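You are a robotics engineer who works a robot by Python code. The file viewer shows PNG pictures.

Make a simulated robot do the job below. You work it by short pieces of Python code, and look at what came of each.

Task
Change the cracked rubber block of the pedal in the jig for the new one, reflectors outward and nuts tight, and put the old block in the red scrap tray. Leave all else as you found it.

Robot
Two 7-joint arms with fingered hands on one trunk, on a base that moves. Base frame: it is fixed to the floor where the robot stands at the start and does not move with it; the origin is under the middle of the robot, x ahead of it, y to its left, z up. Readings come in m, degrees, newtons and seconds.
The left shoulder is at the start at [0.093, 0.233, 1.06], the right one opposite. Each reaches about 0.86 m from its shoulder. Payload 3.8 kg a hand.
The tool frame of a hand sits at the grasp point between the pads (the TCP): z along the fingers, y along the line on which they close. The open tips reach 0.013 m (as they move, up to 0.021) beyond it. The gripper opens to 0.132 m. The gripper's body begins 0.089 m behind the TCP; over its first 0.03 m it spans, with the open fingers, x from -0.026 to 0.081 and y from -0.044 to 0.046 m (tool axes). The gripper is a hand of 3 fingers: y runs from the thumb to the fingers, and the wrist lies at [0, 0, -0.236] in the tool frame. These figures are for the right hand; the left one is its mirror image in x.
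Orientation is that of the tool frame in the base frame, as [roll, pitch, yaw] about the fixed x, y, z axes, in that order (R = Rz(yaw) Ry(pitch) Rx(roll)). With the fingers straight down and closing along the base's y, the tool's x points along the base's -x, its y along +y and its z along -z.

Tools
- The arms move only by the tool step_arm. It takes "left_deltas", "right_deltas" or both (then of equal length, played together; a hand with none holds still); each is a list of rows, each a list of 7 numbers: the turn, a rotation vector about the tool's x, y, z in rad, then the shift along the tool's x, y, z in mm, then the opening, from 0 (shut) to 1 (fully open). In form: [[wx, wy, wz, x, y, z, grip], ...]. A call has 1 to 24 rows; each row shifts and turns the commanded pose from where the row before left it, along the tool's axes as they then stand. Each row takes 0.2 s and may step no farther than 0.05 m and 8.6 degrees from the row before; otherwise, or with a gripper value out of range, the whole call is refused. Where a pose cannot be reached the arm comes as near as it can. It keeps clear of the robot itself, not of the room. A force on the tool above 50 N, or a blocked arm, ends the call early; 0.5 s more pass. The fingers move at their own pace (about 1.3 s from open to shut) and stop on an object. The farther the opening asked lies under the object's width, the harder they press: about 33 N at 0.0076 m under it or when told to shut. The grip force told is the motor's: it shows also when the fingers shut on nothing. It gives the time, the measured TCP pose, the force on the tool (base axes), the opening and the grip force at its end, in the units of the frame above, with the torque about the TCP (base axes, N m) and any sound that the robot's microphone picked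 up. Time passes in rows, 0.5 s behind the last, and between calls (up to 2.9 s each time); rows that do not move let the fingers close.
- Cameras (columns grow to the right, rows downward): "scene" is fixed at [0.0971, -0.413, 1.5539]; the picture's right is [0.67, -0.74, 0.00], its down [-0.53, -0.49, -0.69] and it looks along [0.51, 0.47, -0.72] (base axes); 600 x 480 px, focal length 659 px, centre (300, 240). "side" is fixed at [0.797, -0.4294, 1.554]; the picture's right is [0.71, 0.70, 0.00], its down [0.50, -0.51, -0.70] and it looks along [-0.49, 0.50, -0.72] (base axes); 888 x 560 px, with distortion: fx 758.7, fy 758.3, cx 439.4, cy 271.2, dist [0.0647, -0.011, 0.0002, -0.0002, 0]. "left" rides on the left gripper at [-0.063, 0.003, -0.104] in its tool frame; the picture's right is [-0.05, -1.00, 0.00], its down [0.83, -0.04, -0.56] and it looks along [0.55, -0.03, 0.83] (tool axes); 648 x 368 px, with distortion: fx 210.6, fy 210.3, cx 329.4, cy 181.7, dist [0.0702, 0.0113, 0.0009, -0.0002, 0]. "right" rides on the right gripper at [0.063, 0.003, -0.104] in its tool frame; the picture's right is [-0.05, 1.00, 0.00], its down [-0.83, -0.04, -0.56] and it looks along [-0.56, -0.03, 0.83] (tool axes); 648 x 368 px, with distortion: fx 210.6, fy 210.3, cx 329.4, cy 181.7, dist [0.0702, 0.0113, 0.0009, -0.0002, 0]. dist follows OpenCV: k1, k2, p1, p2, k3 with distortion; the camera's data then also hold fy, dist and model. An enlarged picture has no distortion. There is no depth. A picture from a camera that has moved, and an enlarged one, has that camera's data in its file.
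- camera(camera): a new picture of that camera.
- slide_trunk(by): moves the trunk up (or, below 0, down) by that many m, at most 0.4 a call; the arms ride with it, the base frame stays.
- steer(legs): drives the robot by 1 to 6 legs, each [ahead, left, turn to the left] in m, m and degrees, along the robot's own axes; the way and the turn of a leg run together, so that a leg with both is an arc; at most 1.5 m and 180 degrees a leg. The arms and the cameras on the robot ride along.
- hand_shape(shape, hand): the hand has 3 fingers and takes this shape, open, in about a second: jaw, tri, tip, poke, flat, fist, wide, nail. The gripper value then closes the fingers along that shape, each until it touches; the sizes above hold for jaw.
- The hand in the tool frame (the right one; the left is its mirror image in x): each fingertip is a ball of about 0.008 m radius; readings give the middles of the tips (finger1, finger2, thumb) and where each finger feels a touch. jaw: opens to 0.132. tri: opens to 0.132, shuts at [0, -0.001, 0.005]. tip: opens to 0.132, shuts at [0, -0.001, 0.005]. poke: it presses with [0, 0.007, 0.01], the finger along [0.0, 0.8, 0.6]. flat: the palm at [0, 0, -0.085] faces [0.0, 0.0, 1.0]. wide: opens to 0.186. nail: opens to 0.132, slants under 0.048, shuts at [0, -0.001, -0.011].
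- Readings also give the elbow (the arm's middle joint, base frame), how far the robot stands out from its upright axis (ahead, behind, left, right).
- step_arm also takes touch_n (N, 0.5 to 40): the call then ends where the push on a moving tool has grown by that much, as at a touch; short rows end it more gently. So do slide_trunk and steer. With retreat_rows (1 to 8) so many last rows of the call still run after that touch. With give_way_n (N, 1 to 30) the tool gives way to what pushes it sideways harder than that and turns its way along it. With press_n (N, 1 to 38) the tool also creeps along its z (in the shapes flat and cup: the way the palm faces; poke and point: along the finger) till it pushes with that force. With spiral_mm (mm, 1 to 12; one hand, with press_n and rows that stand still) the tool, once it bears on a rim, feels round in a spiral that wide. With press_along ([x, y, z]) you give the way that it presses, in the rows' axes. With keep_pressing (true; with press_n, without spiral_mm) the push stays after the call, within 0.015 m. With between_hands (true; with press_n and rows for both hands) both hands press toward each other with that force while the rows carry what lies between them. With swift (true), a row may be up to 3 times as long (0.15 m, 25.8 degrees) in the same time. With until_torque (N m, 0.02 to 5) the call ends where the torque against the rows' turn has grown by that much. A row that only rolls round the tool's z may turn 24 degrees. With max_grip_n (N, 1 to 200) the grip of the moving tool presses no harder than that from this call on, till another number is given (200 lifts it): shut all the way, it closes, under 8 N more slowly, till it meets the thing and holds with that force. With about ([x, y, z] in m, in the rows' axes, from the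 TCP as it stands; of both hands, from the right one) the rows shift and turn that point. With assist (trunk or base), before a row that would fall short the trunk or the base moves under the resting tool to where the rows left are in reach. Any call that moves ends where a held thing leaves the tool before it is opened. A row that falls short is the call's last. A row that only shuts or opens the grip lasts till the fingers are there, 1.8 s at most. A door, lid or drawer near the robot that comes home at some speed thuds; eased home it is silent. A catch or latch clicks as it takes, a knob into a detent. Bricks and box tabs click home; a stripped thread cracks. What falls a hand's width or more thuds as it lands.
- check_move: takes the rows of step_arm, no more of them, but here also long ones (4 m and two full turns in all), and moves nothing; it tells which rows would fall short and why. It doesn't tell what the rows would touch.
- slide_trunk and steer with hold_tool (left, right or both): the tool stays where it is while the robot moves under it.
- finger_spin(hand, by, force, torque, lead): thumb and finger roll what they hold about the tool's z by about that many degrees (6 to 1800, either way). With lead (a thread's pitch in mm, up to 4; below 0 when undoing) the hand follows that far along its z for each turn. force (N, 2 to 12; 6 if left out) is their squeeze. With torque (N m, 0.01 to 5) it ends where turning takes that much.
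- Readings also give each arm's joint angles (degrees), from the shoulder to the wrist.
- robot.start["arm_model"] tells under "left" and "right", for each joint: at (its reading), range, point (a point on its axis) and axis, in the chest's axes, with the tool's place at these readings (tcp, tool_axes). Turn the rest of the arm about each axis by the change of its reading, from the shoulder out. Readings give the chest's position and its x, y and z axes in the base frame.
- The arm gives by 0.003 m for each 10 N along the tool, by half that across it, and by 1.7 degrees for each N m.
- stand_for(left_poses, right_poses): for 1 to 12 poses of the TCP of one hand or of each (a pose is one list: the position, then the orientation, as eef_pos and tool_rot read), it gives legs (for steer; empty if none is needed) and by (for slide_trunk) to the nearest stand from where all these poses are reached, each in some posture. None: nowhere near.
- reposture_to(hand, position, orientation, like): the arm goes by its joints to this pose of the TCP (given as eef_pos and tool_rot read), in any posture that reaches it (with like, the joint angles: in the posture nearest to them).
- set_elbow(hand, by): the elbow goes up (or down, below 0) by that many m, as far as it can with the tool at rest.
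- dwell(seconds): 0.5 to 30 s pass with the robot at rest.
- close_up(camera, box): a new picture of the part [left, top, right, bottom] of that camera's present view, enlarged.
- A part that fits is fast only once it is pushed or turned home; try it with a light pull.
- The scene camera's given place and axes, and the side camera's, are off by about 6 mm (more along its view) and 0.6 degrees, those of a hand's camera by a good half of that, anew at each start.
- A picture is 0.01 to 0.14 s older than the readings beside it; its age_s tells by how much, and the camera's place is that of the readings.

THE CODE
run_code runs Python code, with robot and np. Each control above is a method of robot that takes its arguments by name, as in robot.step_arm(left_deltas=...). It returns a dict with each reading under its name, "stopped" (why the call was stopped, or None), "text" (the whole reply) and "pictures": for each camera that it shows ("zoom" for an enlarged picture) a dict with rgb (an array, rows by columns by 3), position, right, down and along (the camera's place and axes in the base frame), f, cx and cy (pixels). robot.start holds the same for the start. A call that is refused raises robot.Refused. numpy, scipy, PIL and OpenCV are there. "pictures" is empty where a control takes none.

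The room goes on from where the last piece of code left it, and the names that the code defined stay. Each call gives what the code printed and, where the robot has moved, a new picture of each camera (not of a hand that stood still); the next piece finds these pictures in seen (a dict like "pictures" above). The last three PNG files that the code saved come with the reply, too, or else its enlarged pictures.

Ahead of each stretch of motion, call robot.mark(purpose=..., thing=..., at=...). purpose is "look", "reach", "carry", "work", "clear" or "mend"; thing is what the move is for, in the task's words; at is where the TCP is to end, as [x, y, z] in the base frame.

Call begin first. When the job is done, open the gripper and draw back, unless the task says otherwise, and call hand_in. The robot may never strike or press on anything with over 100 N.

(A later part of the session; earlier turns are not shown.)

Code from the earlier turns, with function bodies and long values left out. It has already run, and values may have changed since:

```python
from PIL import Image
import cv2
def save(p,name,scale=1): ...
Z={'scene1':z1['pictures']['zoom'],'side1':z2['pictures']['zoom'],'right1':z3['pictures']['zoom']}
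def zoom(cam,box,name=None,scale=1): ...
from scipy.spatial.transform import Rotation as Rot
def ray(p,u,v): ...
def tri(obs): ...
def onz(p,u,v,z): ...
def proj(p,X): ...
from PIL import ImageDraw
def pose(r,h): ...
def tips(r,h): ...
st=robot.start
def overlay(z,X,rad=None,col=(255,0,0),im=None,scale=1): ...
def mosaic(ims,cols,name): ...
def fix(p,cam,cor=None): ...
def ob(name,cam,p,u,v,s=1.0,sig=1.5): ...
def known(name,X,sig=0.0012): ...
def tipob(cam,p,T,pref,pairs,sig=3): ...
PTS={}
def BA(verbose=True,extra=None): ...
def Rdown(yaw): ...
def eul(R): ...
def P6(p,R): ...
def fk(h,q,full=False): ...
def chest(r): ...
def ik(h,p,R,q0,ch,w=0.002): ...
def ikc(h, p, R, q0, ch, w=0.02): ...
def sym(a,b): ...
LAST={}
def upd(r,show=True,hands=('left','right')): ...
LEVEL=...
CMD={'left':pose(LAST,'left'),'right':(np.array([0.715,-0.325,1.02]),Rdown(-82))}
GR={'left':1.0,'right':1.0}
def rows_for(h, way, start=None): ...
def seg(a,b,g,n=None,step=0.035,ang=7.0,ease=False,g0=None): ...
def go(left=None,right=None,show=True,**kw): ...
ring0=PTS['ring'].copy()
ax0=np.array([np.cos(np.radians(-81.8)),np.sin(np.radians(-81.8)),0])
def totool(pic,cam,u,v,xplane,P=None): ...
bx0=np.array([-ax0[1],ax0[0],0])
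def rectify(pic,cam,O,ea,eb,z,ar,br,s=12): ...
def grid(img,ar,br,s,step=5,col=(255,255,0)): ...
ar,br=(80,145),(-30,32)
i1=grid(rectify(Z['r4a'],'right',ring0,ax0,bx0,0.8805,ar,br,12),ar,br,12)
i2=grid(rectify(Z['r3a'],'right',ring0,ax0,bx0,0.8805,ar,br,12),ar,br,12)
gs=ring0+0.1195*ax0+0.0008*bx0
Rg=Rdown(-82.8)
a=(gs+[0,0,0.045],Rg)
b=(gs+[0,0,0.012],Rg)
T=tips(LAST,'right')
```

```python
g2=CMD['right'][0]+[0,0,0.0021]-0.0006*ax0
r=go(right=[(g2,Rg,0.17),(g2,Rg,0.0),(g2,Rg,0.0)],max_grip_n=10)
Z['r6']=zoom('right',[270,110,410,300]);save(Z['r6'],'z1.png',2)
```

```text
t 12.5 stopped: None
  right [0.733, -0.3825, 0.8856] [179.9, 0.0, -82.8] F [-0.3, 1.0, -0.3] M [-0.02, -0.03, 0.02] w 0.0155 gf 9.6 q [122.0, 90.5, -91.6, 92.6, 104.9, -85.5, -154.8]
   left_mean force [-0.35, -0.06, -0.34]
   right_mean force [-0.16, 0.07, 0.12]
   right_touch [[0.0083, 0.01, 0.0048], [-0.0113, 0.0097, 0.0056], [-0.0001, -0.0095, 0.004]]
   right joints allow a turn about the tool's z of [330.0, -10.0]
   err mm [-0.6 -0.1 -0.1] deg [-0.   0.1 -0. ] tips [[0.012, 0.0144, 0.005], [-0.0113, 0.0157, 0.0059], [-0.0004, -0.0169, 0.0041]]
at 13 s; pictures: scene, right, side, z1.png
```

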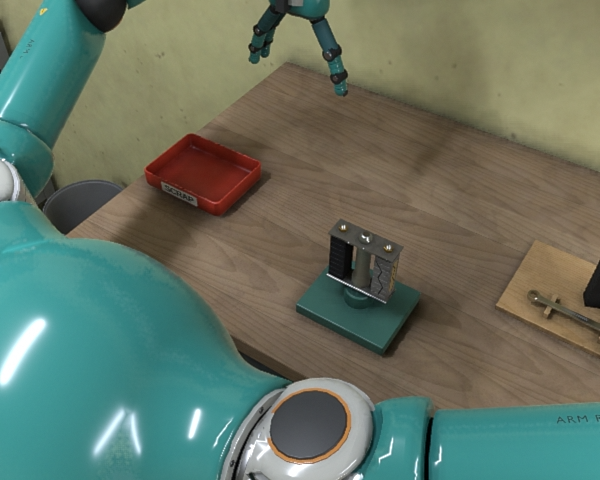

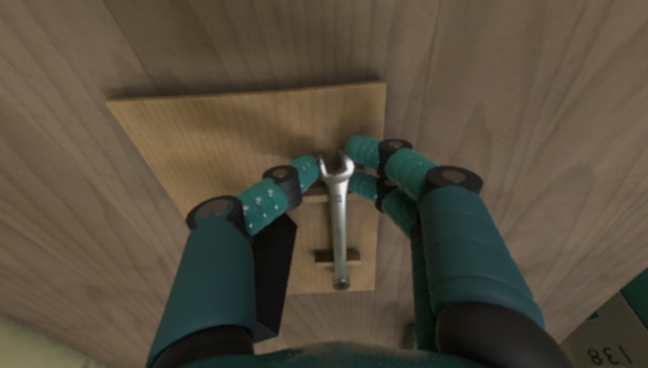

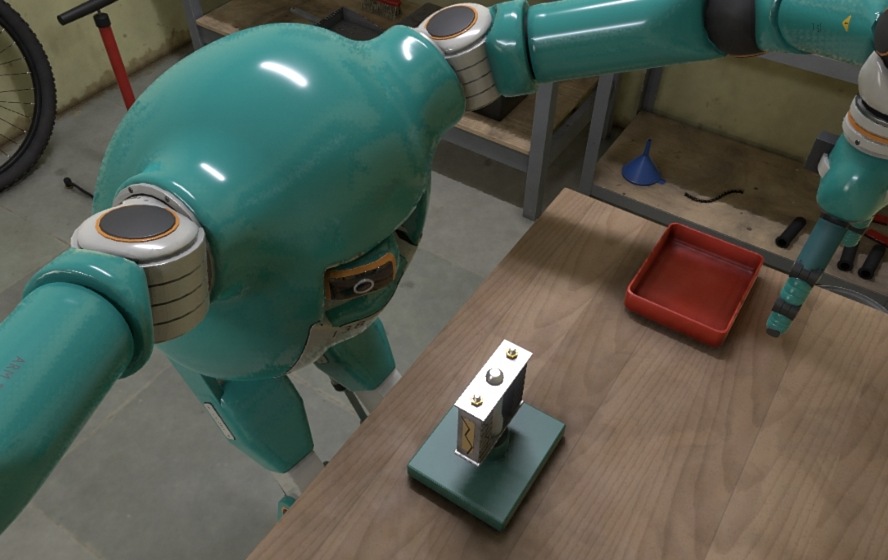

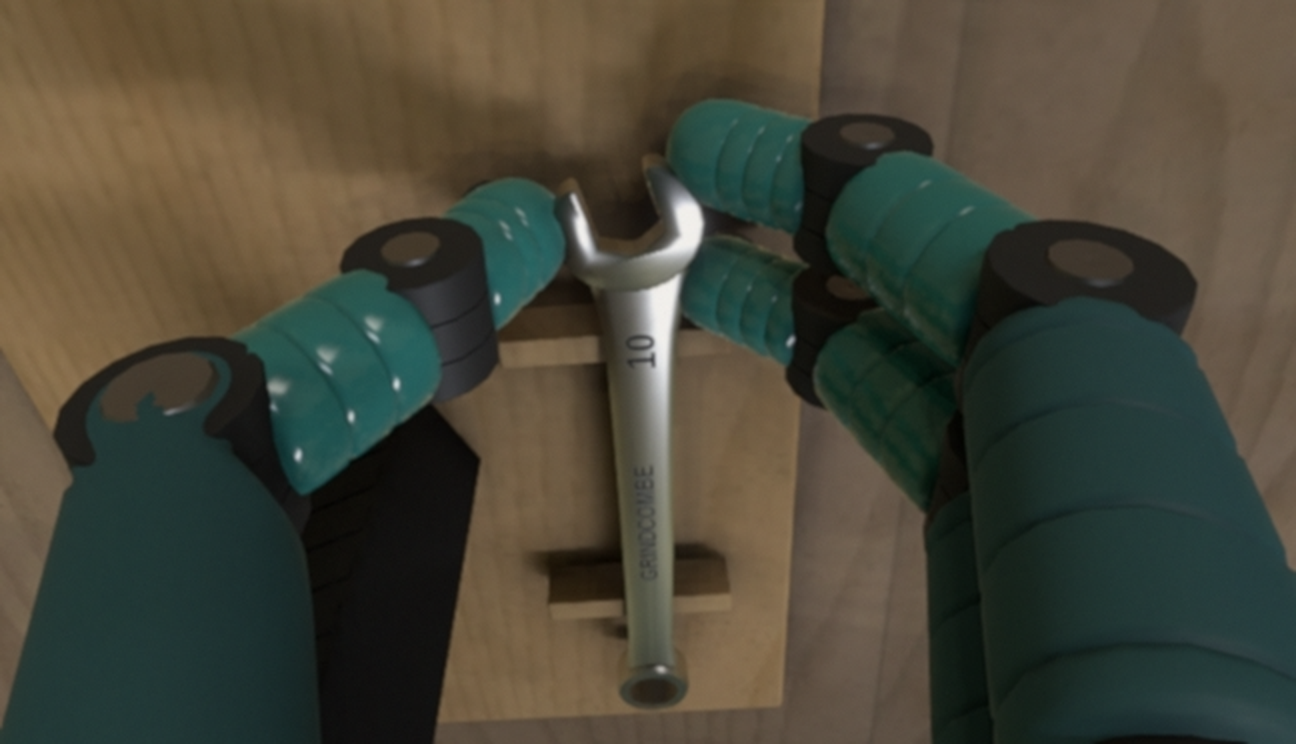

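```python
SP_HOME=(g2.copy(),Rg.copy())
robot.mark(purpose='carry',thing='spanner',at=[0.45,-0.18,1.02])
r=go(right=[(g2,Rg,0.0),(g2,Rg,0.0)]+seg((g2,Rg),(g2+[0,0,0.025],Rg),0.0,n=3),max_grip_n=25)
Z['r7']=zoom('right',[270,110,410,300]);save(Z['r7'],'z1.png',2)
Z['s7']=zoom('scene',[500,240,600,350]);save(Z['s7'],'z2.png',1.5)
```

```text
t 14.0 stopped: stopped in row 5 (right hand): the held thing left the tool; the commanded pose is now the measured one
  right [0.7349, -0.3826, 0.9004] [179.9, 0.1, -82.8] F [0.0, 0.0, 0.6] M [-0.02, -0.02, 0.0] w 0.0042 gf 25.4 q [123.0, 90.5, -90.3, 91.8, 105.2, -87.8, -155.0]
   right joints allow a turn about the tool's z of [330.0, -10.0]
   stopped in row 5 (right hand) the held thing left the tool; the commanded pose is now the measured one
   err mm [  1.3  -0.2 -10.3] deg [0.1 0.1 0. ] tips [[0.0125, 0.0036, 0.0022], [-0.012, 0.0034, 0.0018], [0.0008, -0.0018, -0.0019]]
at 14 s; pictures: scene, right, side, z1.png, z2.png
```

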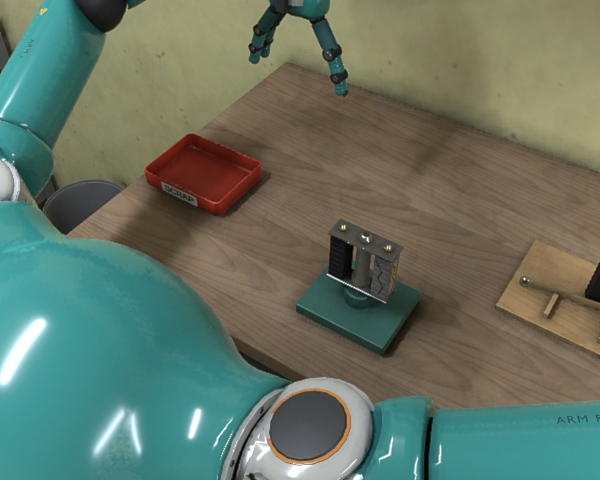

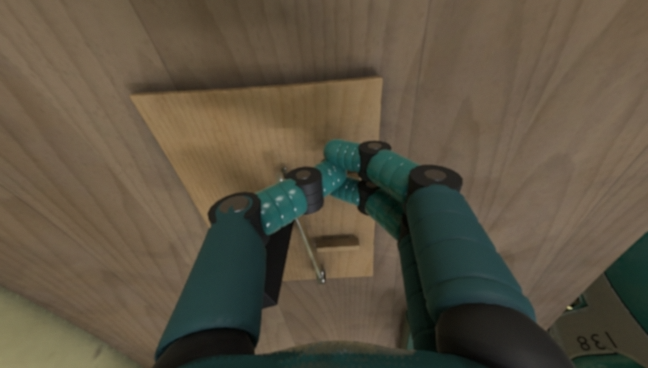

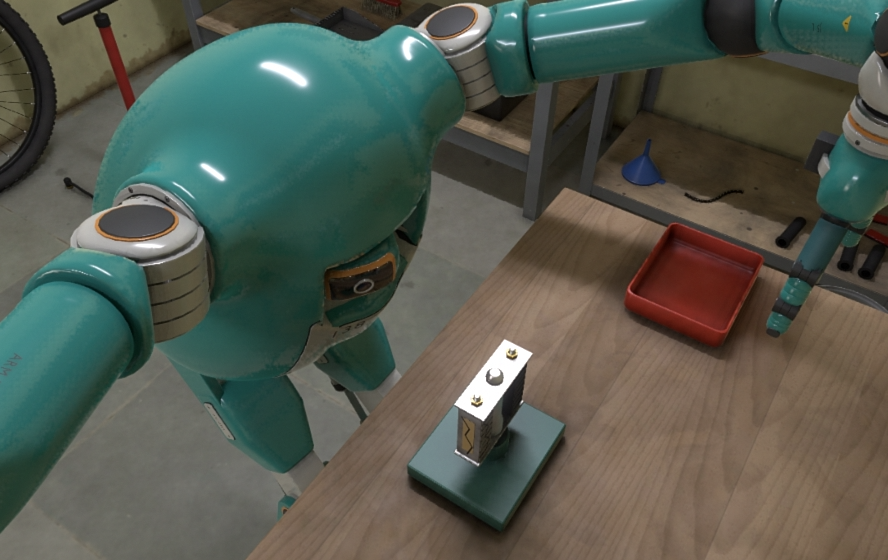

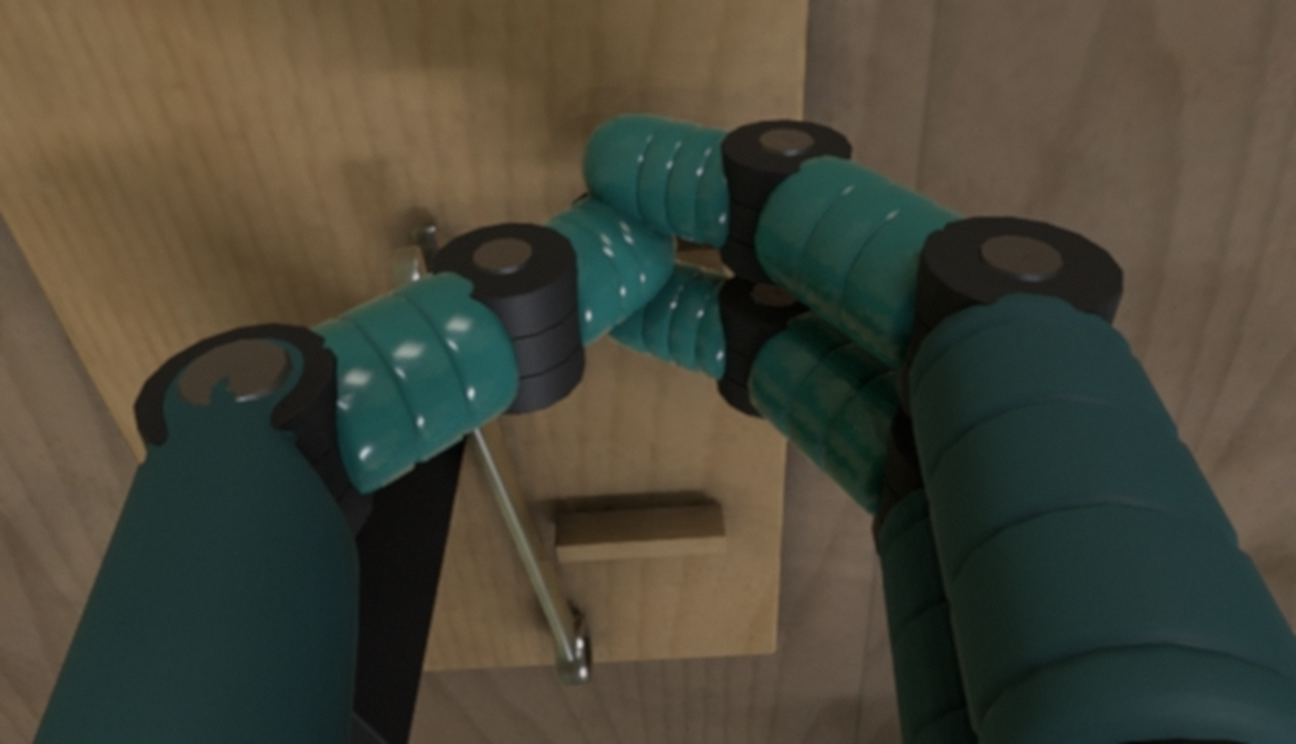

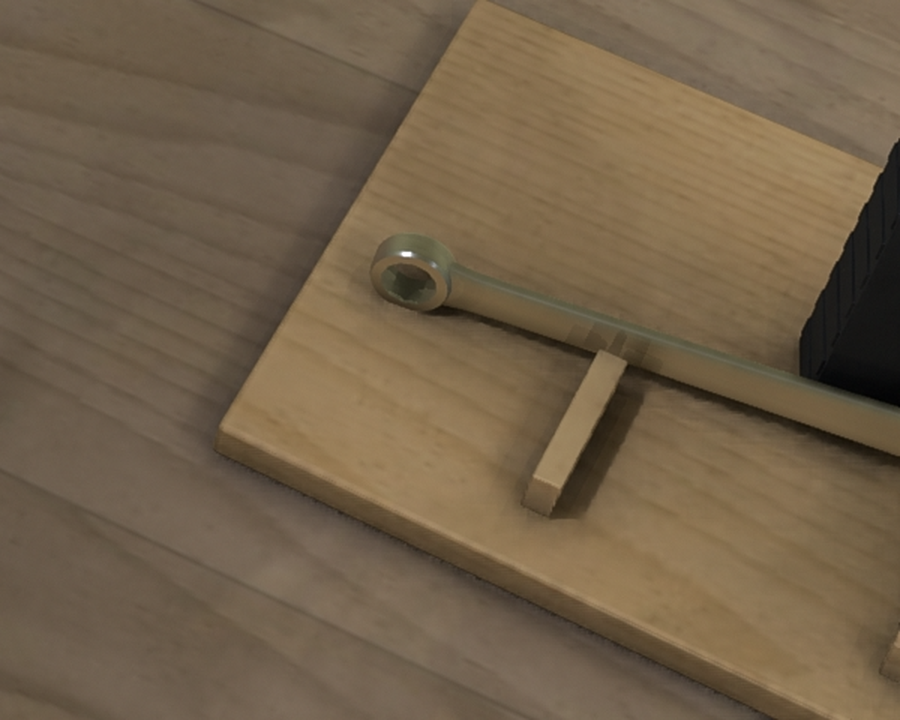

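```python
robot.mark(purpose='mend',thing='spanner',at=[0.74,-0.37,0.975])
r=go(right=seg(CMD['right'],(np.array([0.735,-0.375,0.975]),Rg),0.45,n=5,g0=0.1),max_grip_n=10)
Z['r8']=zoom('right',[240,90,380,240]);save(Z['r8'],'z1.png',2)
Z['s8']=zoom('scene',[500,240,600,350]);save(Z['s8'],'z2.png',1.5)
```

```text
t 15.5 stopped: None
  right [0.7342, -0.3743, 0.9754] [179.9, 0.1, -82.8] F [0.3, 0.1, 0.8] M [0.0, 0.01, 0.0] w 0.0573 gf 0.1 q [128.9, 88.9, -85.1, 87.2, 106.9, -99.0, -154.8]
   right joints allow a turn about the tool's z of [330.0, -10.0]
   err mm [-0.8  0.7  0.4] deg [0.1 0.1 0. ] tips [[0.0121, 0.0369, 0.0048], [-0.0116, 0.0355, 0.0057], [0.0, -0.0378, 0.0037]]
at 15 s; pictures: scene, right, side, z1.png, z2.png
```

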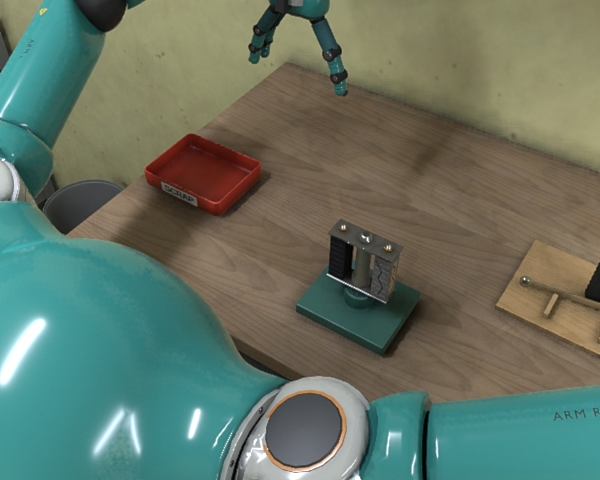

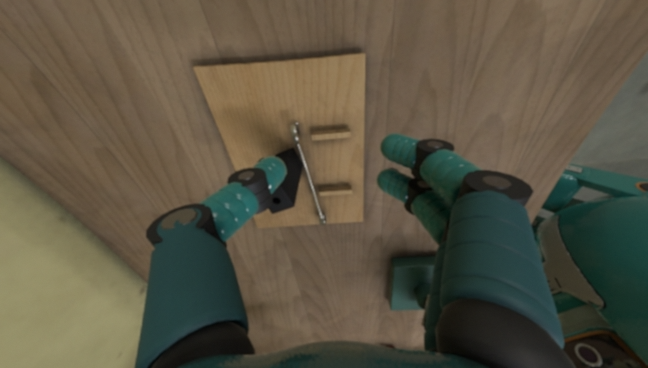

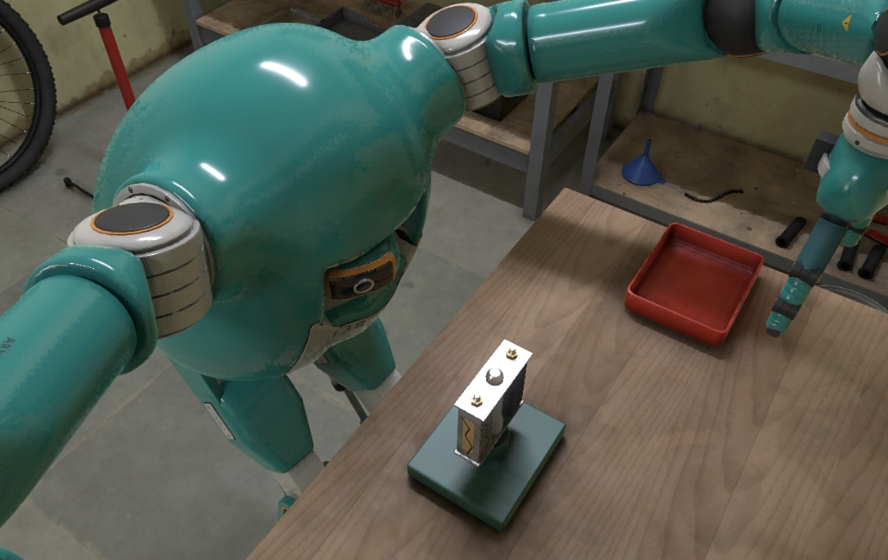

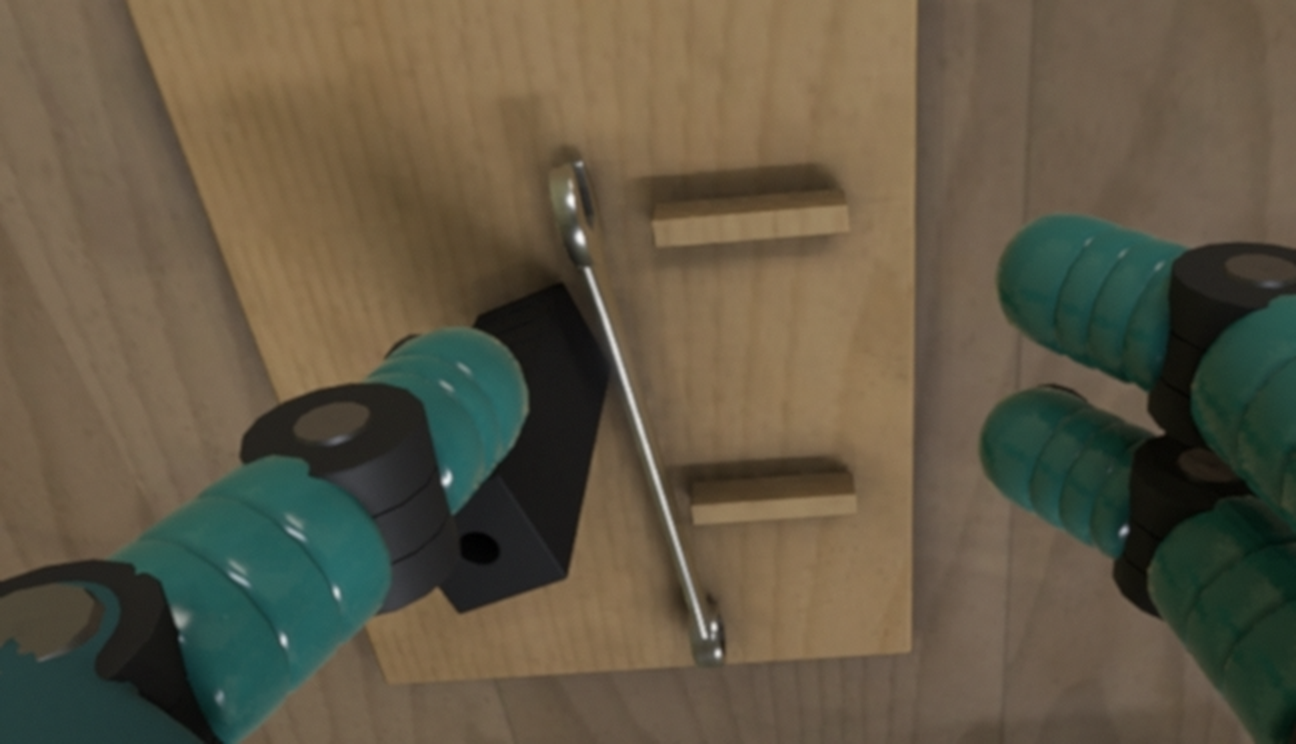

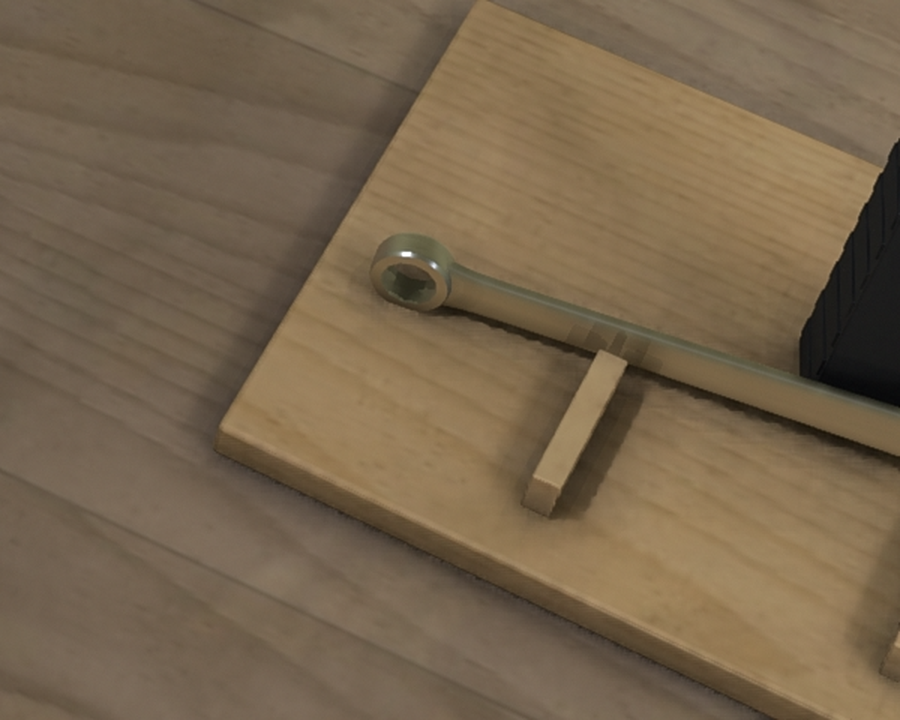

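```python
R8=fix(Z['r8'],'right');S8=fix(Z['s8'],'scene');R7=fix(Z['r7'],'right')
for n in ['blk_t1','blk_t2','blk_t3','blk_t4','blk_hole','blk_b1','blk_b3','barL_f1','barL_f2','barL_n1','barL_n2','barR_f1','barR_n1']: print(n,PTS[n],proj(R8,PTS[n])[0]*2)
print('ring',tri([(R8,709/2,641/2),(S8,412/1.5,273/1.5),(R7,573/2,657/2)]))
for z in(0.884,0.886):
    print([onz(R8,u/2,v/2,z) for u,v in[(705,637),(650,465),(586,268)]])
print('head top',onz(R8,562/2,200/2,0.8915))
ch=chest(LAST)
for h,p,yaw,q0 in[('right',[0.774,-0.324,0.935],-146.7,LAST['right_joint angles']),('right',[0.68,-0.02,0.925],100,[130,50,-80,90,110,-90,30]),('right',[0.68,-0.02,0.98],100,[130,50,-80,90,110,-90,30]),
  ('left',[0.68,-0.02,0.925],100,LAST['left_joint angles']),('left',[0.68,-0.02,1.02],100,LAST['left_joint angles']),('left',[0.56,-0.126,1.09],100,LAST['left_joint angles']),('left',[0.56,-0.126,1.09],-80,[145,35,-78,96,-62,91,103])]:
    print(h,p,yaw,*[np.round(x,2) for x in ikc(h,p,Rdown(yaw),q0,ch)])
```

```text
blk_t1 [ 0.7587 -0.3204  0.9445] [592.4273 564.8767]
blk_t2 [ 0.7766 -0.3086  0.9445] [490.0233 611.7134]
blk_t3 [ 0.7715 -0.3397  0.9445] [511.1114 467.4022]
blk_t4 [ 0.7892 -0.328   0.9445] [405.3718 519.7558]
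blk_hole [ 0.7741 -0.3241  0.9446] [499.7035 543.4738]
blk_b1 [ 0.7584 -0.3201  0.8711] [628.8918 358.5166]
blk_b3 [ 0.7712 -0.3395  0.8711] [570.7927 276.4617]
barL_f1 [ 0.7421 -0.2811  0.8801] [691.1658 522.33  ]
barL_f2 [ 0.743  -0.2865  0.8801] [688.3083 504.1881]
barL_n1 [ 0.7034 -0.2872  0.88  ] [853.3675 510.3116]
barL_n2 [ 0.7042 -0.2926  0.88  ] [853.0088 491.8722]
barR_f1 [ 0.7526 -0.3517  0.88  ] [655.4975 245.0803]
barR_n1 [ 0.7139 -0.3578  0.8801] [847.6577 229.4723]
ring (array([ 0.7361, -0.2414,  0.8779]), [1.1, 0.4, 0.9])
[array([ 0.7369, -0.2473,  0.884 ]), array([ 0.7523, -0.2999,  0.884 ]), array([ 0.7664, -0.3475,  0.884 ])]
[array([ 0.7369, -0.2492,  0.886 ]), array([ 0.7522, -0.3013,  0.886 ]), array([ 0.7661, -0.3484,  0.886 ])]
head top [ 0.7699 -0.3643  0.8915]
right [0.774, -0.324, 0.935] -146.7 [131.16  79.17 -95.03  82.19 108.53 -90.08 -88.67] 0.0 24.92 [ 0.51 -0.47  1.16]
right [0.68, -0.02, 0.925] 100 [135.04  46.81 -87.57  91.01 110.1  -86.08  66.86] 0.0 28.92 [ 0.59 -0.3   1.17]
right [0.68, -0.02, 0.98] 100 [140.44  46.95 -86.8   86.85 114.79 -90.9   64.45] 0.0 24.1 [ 0.57 -0.3   1.2 ]
left [0.68, -0.02, 0.925] 100 [ 137.18   38.62  -88.94   84.03  -68.29   85.29 -102.53] 0.0 29.71 [0.54 0.24 1.17]
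left [0.68, -0.02, 1.02] 100 [ 146.31   38.27  -88.21   75.34  -60.59   93.76 -107.47] 0.0 21.24 [0.52 0.23 1.22]
left [0.56, -0.126, 1.09] 100 [154.52  26.9  -75.5   76.4  -55.66 100.23 -87.52] 0.0 14.77 [0.5  0.16 1.26]
left [0.56, -0.126, 1.09] -80 [154.57  26.91 -75.59  76.39 -55.6  100.19  92.44] 0.0 14.81 [0.5  0.16 1.26]
at 15 s; pictures: none, as the robot has not moved
```

```python
t1,t2,t3,hh=[onz(R8,u/2,v/2,0.9445) for u,v in[(566,577),(460,613),(497,477),(479,548)]]
print(t1,t2,t3,hh,(t2+t3)/2)
def ang(v): return np.degrees(np.arctan2(v[1],v[0]))
nb=(ang(t2-t1)+ang(t3-t1)+90)/2;print(ang(t2-t1),ang(t3-t1)+90,np.linalg.norm(t2-t1),np.linalg.norm(t3-t1))
Rb_=Rdown(nb-180);pb=np.array([hh[0],hh[1],0.934])
robot.mark(purpose='reach',thing='new block',at=[float(x) for x in pb])
a=(pb+[0,0,0.035],Rb_)
r=go(right=seg(CMD['right'],a,0.34,ang=8)+seg(a,(pb,Rb_),0.34,n=3))
Z['r9']=zoom('right',[270,110,410,260]);save(Z['r9'],'z1.png',2)
```

```text
[ 0.7632 -0.3174  0.9445] [ 0.7819 -0.3079  0.9445] [ 0.7738 -0.3376  0.9445] [ 0.7776 -0.3228  0.9445] [ 0.7778 -0.3228  0.9445]
26.86959417676392 27.592769765764885 0.02091083586247668 0.022831221064430564
t 18.3 stopped: None
  right [0.7765, -0.324, 0.934] [179.9, -0.1, -152.9] F [0.8, -0.3, -0.1] M [0.01, -0.01, 0.01] w 0.0447 gf 0.1 q [128.4, 78.5, -91.9, 80.9, 107.3, -91.0, -82.9]
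   right joints allow a turn about the tool's z of [260.0, -90.0]
   err mm [-1.1 -1.2  0. ] deg [ 0.   0.1 -0.1] tips [[0.0123, 0.0305, 0.0052], [-0.0121, 0.0305, 0.0047], [0.0005, -0.0329, 0.0035]]
at 18 s; pictures: scene, right, side, z1.png
```

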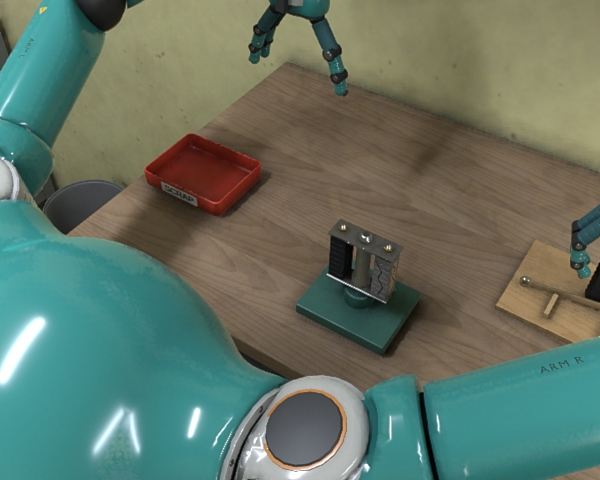

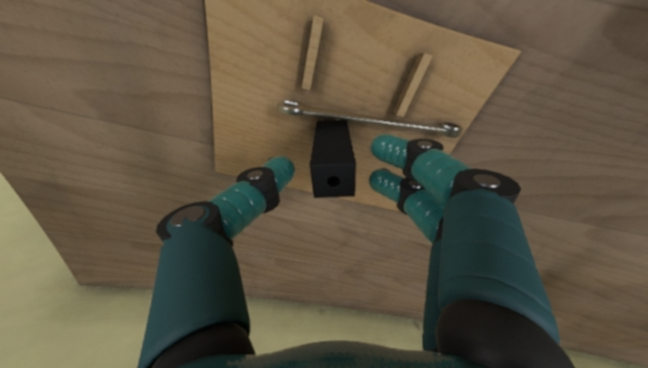

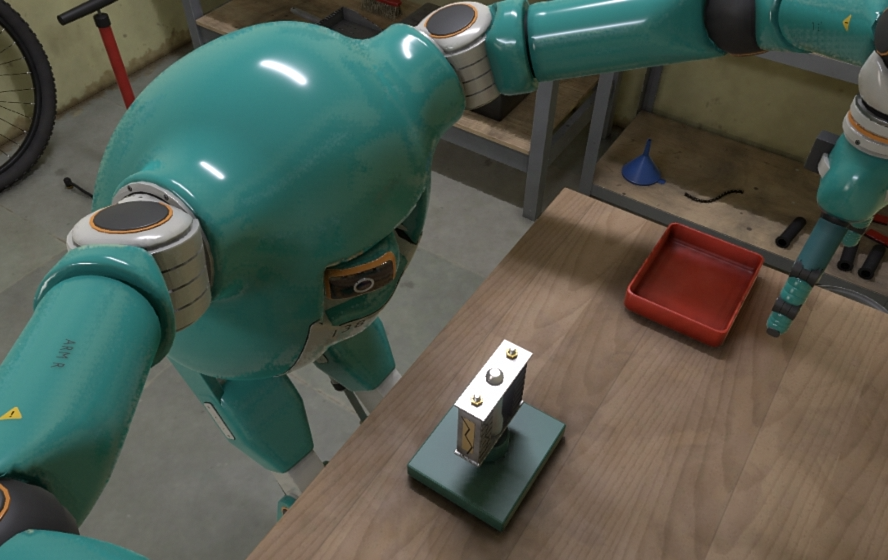

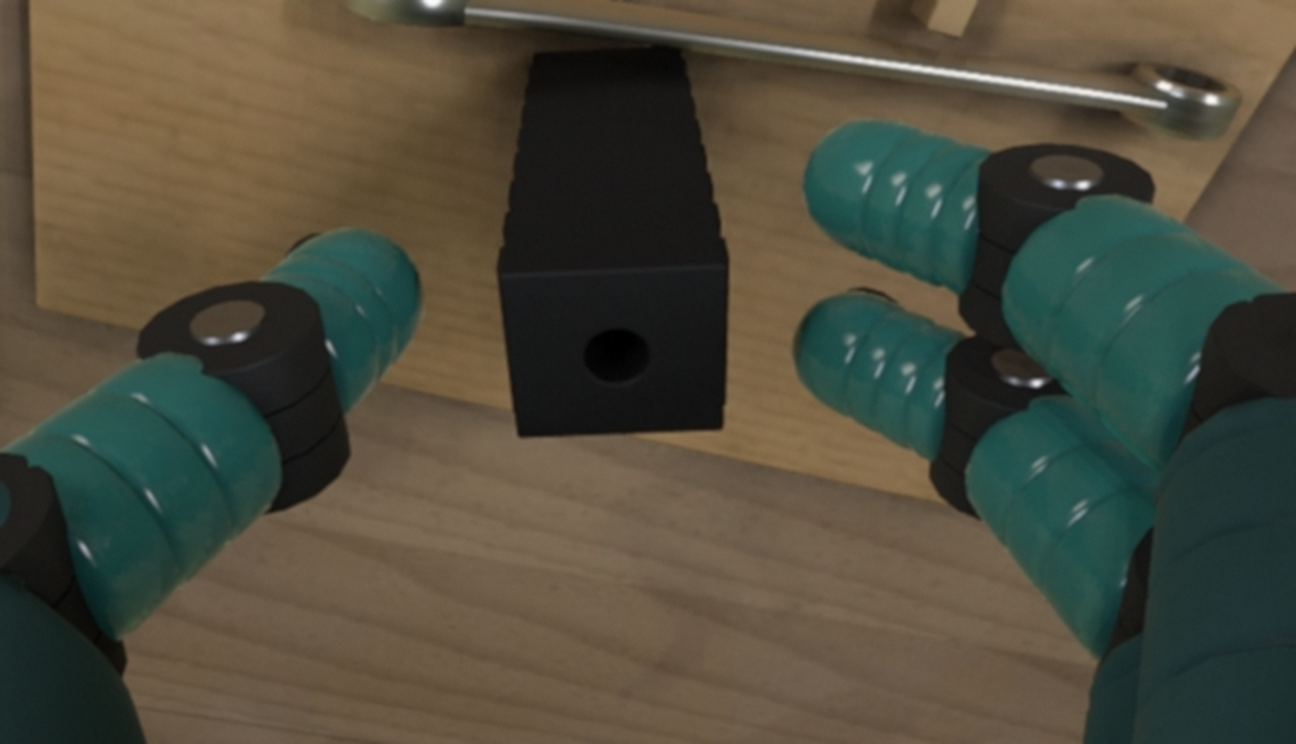

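```python
R9=fix(Z['r9'],'right');p,R=pose(LAST,'right')
for u,v in[(616,355),(499,274),(727,263),(722,428),(519,437)]: print(R.T@(onz(R9,u/2,v/2,0.9445)-p)*1000)
r=go(right=[(pb,Rb_,0.0)]*2,max_grip_n=8)
```

```text
[ -2.7745  -1.5653 -10.5076]
[  8.0881 -13.3702 -10.5093]
[  8.0268  10.4499 -10.4678]
[-13.5919  10.2506 -10.5059]
[-13.4961 -13.2533 -10.5467]
t 20.0 stopped: None
  right [0.7764, -0.3239, 0.9341] [179.9, -0.1, -152.9] F [0.2, 0.5, 0.1] M [0.02, -0.01, 0.01] w 0.0216 gf 8.8 q [128.4, 78.5, -91.8, 81.0, 107.3, -91.0, -82.9]
   left_mean force [-0.2, 0.06, 0.03]
   right_mean force [-0.05, 0.07, -0.05]
   right_touch [[0.0098, 0.0118, 0.005], [-0.0109, 0.0111, 0.0045], [0.0002, -0.0122, 0.0037]]
   right joints allow a turn about the tool's z of [260.0, -90.0]
   err mm [-1.2 -1.1  0.1] deg [ 0.   0.1 -0.1] tips [[0.0119, 0.0172, 0.0048], [-0.0121, 0.0183, 0.0052], [0.0006, -0.0178, 0.0038]]
at 20 s; pictures: scene, right, side
```

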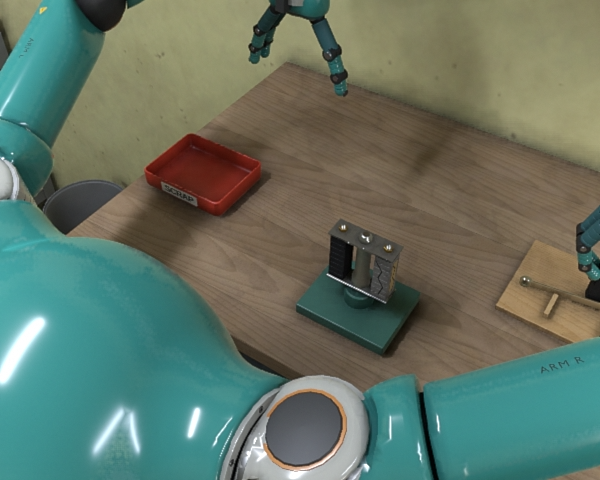

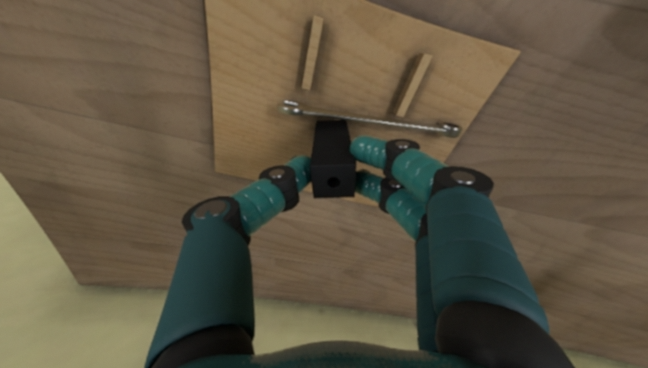

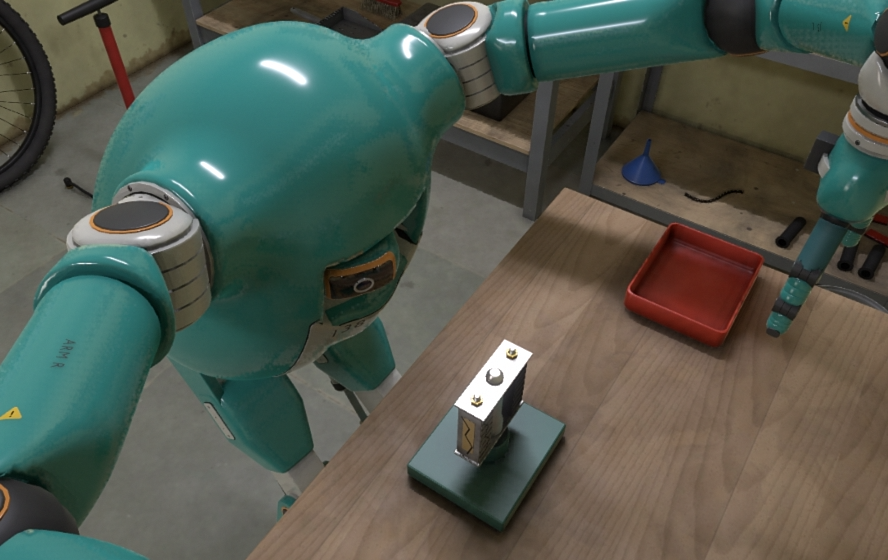

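```python
def curve(pts,Rs,g,n,g0=None):
    # smooth bezier through control points, orientation interpolated from Rs[0] to Rs[1] (rotvec may be given)
    from math import comb
    pts=[np.array(p,float) for p in pts];m=len(pts)-1
    rv=Rot.from_matrix(Rs[0].T@Rs[1]).as_rotvec() if Rs[1].ndim==2 else Rs[1]
    out=[]
    for i in range(1,n+1):
        s=i/n
        out.append((sum(comb(m,k)*s**k*(1-s)**(m-k)*pts[k] for k in range(m+1)),Rs[0]@Rot.from_rotvec(rv*s).as_matrix(),g if g0 is None else g0+(g-g0)*s))
    return out
def check(h,way):
    return robot.check_move(**{h+'_deltas':rows_for(h,way)})['text']
stage=np.array([0.70,-0.06,0.924]);Rs_=Rdown(100)
robot.mark(purpose='carry',thing='new block',at=[float(x) for x in stage])
a=(pb+[0.001,0.001,0.034],Rb_)
w=seg(CMD['right'],a,0,n=3)+curve([a[0],a[0]+[0,0.03,0.025],stage+[0,-0.02,0.06],stage+[0,0,0.009]],(Rb_,Rs_),0,16)
print(check('right',w))
r=go(right=w)
if r['stopped'] is None:
    r=go(right=seg(CMD['right'],(stage-[0,0,0.004],Rs_),0,n=6),touch_n=2)
Z['d10']=zoom('side',[540,380,720,560]);save(Z['d10'],'z1.png',1)
```

```text
every row is in reach
right fingertips at the last pose, as now bent (base frame): [[0.715, -0.045, 0.927], [0.72, -0.069, 0.927], [0.682, -0.063, 0.928]]
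t 24.3 stopped: None
  right [0.6987, -0.0604, 0.9331] [-180.0, 0.2, 100.1] F [-0.9, 0.7, 0.1] M [0.01, 0.0, 0.0] w 0.0213 gf 8.2 q [142.5, 51.6, -99.9, 91.0, 116.8, -80.6, 58.6]
   right_touch [[0.01, 0.0112, 0.0052], [-0.0111, 0.0121, 0.0043], [0.0, -0.0119, 0.0037]]
   right joints allow a turn about the tool's z of [140.0, -230.0]
   err mm [-1.3 -0.4  0.1] deg [-0.2 -0.   0.1] tips [[0.0119, 0.0172, 0.0048], [-0.0121, 0.0183, 0.0052], [0.0006, -0.0178, 0.0038]]
t 26.0 stopped: stopped in row 6 (right hand): the force on the tool changed by as much as was asked; the commanded pose now lies on the row's line, as far along as the tool got
  right [0.7019, -0.0594, 0.9232] [180.0, 0.1, 100.2] F [-1.1, -0.4, 0.3] M [0.0, -0.02, -0.05] w 0.0214 gf 8.0 q [141.4, 51.5, -100.0, 91.1, 116.0, -79.7, 58.5]
   right_touch [[0.0106, 0.0114, 0.0049], [-0.0108, 0.0118, 0.0052], [-0.0006, -0.0121, 0.004]]
   right joints allow a turn about the tool's z of [140.0, -230.0]
   stopped in row 6 (right hand) the force on the tool changed by as much as was asked; the commanded pose now lies on the row's line, as far along as the tool got
   err mm [1.9 0.6 3.2] deg [-0.1 -0.   0.2] tips [[0.0119, 0.0172, 0.0048], [-0.0121, 0.0183, 0.0052], [0.0006, -0.0178, 0.0038]]
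at 26 s; pictures: scene, right, side, z1.png
```

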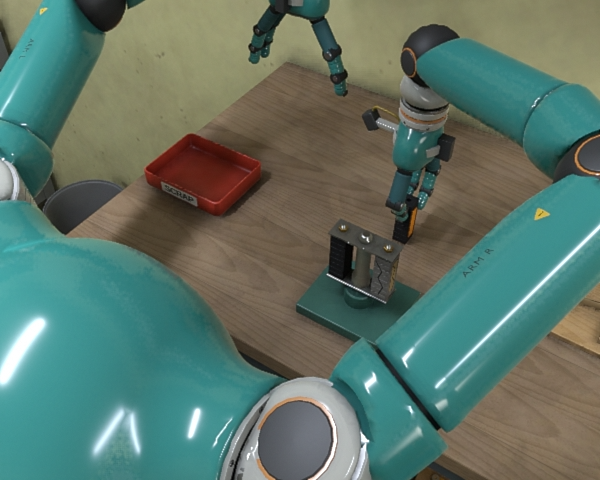

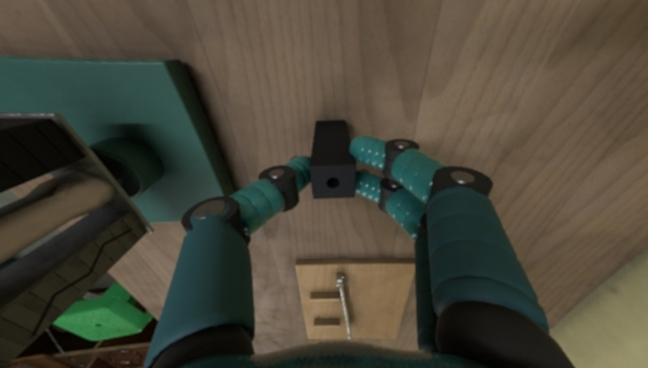

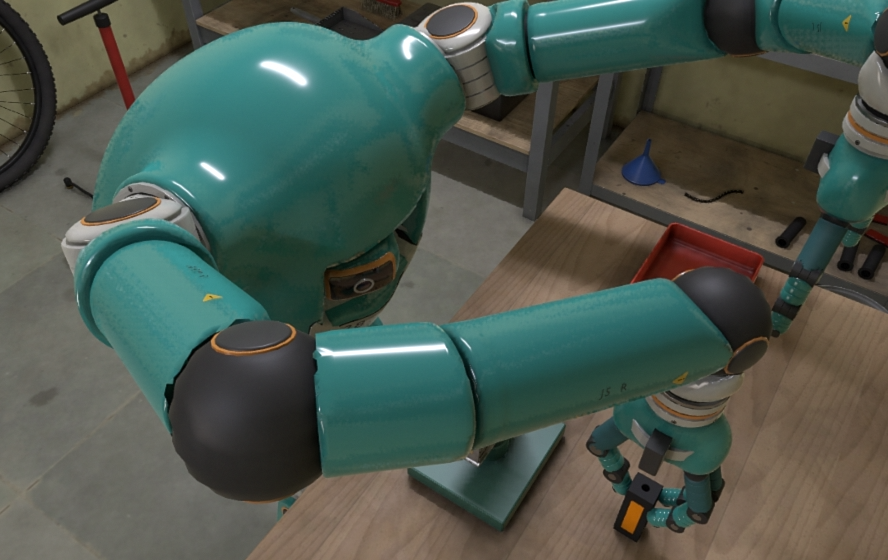

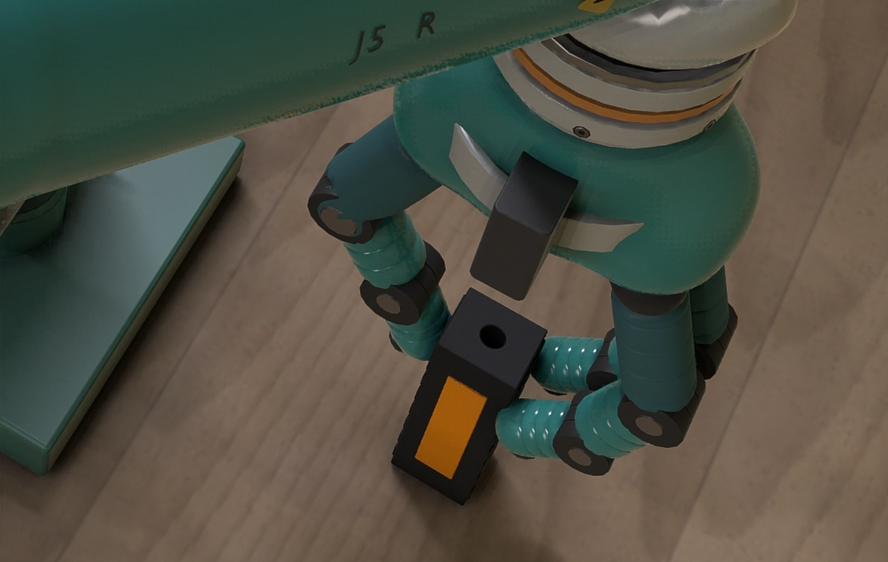

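```python
def go(left=None,right=None,show=True,**kw):
    W={'left':left,'right':right};n=max(len(w) for w in W.values() if w)
    args={};start=dict(CMD)
    for h,w in W.items():
        if w:
            w=list(w)+[w[-1]]*(n-len(w));W[h]=w;args[h+'_deltas']=rows_for(h,w)
    r=robot.step_arm(**args,**kw)
    upd(r,False)
    if show: print('t',r['t'],'stopped:',r['stopped'])
    for h,w in W.items():
        if w:
            GR[h]=w[-1][2];p,R=pose(r,h)
            if r['stopped'] is None and not any(k in kw for k in('press_n','give_way_n')): CMD[h]=(np.array(w[-1][0]),w[-1][1])
            elif r['stopped'] and "on the row's line" in r['stopped']:
                best=None;prev=start[h]
                for p2,R2,g in w:
                    for c in seg(prev,(p2,R2),g,n=40):
                        e=np.linalg.norm(c[0]-p)+0.05*np.linalg.norm(Rot.from_matrix(c[1].T@R).as_rotvec())
                        if best is None or e<best[0]: best=(e,c)
                    prev=(p2,R2)
                CMD[h]=best[1][:2]
            else: CMD[h]=(p,R)
            if show: rep(r,h,w[-1])
    return r
def rep(r,h,tg=None):
    p,R=pose(r,h)
    print(' ',h,r[h+'_eef_pos'],r[h+'_tool_rot'],'F',r[h+'_ft_force'],'M',r[h+'_moment'],'w',r[h+'_gripper_width'],'gf',r[h+'_finger_force'],'q',r[h+'_joint angles'])
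    if tg is not None: print('   err mm',np.round((p-tg[0])*1000,1),'deg',np.round(np.degrees(Rot.from_matrix(R@tg[1].T).as_rotvec()),1))
    print('   tips',r[h+'_fingertips'],'touch',r.get(h+'_touch'),'meanF',r.get(h+'_mean force'))
    for k in r:
        if k not in st and k not in('pictures','text') and not any(x in k for x in('_touch','mean force','joints allow','stopped in')): print('   ',k,r[k])
CMD['right']=(np.array([0.70,-0.06,0.9232]),Rs_)
robot.mark(purpose='clear',thing='new block',at=[0.70,-0.07,0.97])
p0=CMD['right'][0]
a=(p0+[0,0,0.042],Rs_)
r=go(right=[(p0,Rs_,0.3)]+seg(CMD['right'],a,0.3,n=3))
ring1=np.array([0.7361,-0.2414,0.879]);yaw1=-73.6;ax1=np.array([np.cos(np.radians(yaw1)),np.sin(np.radians(yaw1)),0])
g1=ring1+0.076*ax1;g1[2]=0.886
robot.mark(purpose='mend',thing='spanner',at=[float(x) for x in g1])
w=curve([a[0],a[0]+[0.01,-0.04,0.03],g1+[0,0.02,0.10],g1+[0,0,0.035]],(Rs_,np.array([0,0,-np.radians(186.4)])),0.16,24,g0=0.3)
print(eul(w[-1][1]),check('right',w))
r=go(right=w)
Z['r11']=zoom('right',[260,50,410,290]);save(Z['r11'],'z1.png',2)
```

```text
t 28.1 stopped: None
  right [0.7002, -0.0595, 0.966] [179.9, 0.1, 100.2] F [-0.6, 0.0, 0.3] M [0.0, 0.01, 0.01] w 0.0397 gf 0.1 q [144.1, 51.8, -97.5, 88.2, 118.3, -84.9, 57.2]
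   err mm [0.2 0.5 0.8] deg [-0.1 -0.1  0.2]
   tips [[0.0118, 0.0285, 0.0052], [-0.0119, 0.0282, 0.0054], [-0.0011, -0.0288, 0.0043]] touch None meanF None
[np.float64(180.0), np.float64(0.0), np.float64(-73.60000000000001)] every row is in reach
right fingertips at the last pose, as now bent (base frame): [[0.735, -0.334, 0.916], [0.728, -0.311, 0.916], [0.786, -0.306, 0.917]]
t 33.4 stopped: None
  right [0.7589, -0.3132, 0.9219] [179.8, 0.1, -73.5] F [0.7, 0.0, -0.9] M [0.03, -0.02, 0.0] w 0.0232 gf 0.1 q [122.5, 80.5, -83.6, 87.5, 104.5, -92.4, -157.1]
   err mm [1.3 1.1 0.9] deg [0.  0.2 0.1]
   tips [[0.0119, 0.0192, 0.0053], [-0.0116, 0.0181, 0.0046], [0.0005, -0.0199, 0.0041]] touch None meanF None
at 33 s; pictures: scene, right, side, z1.png
```

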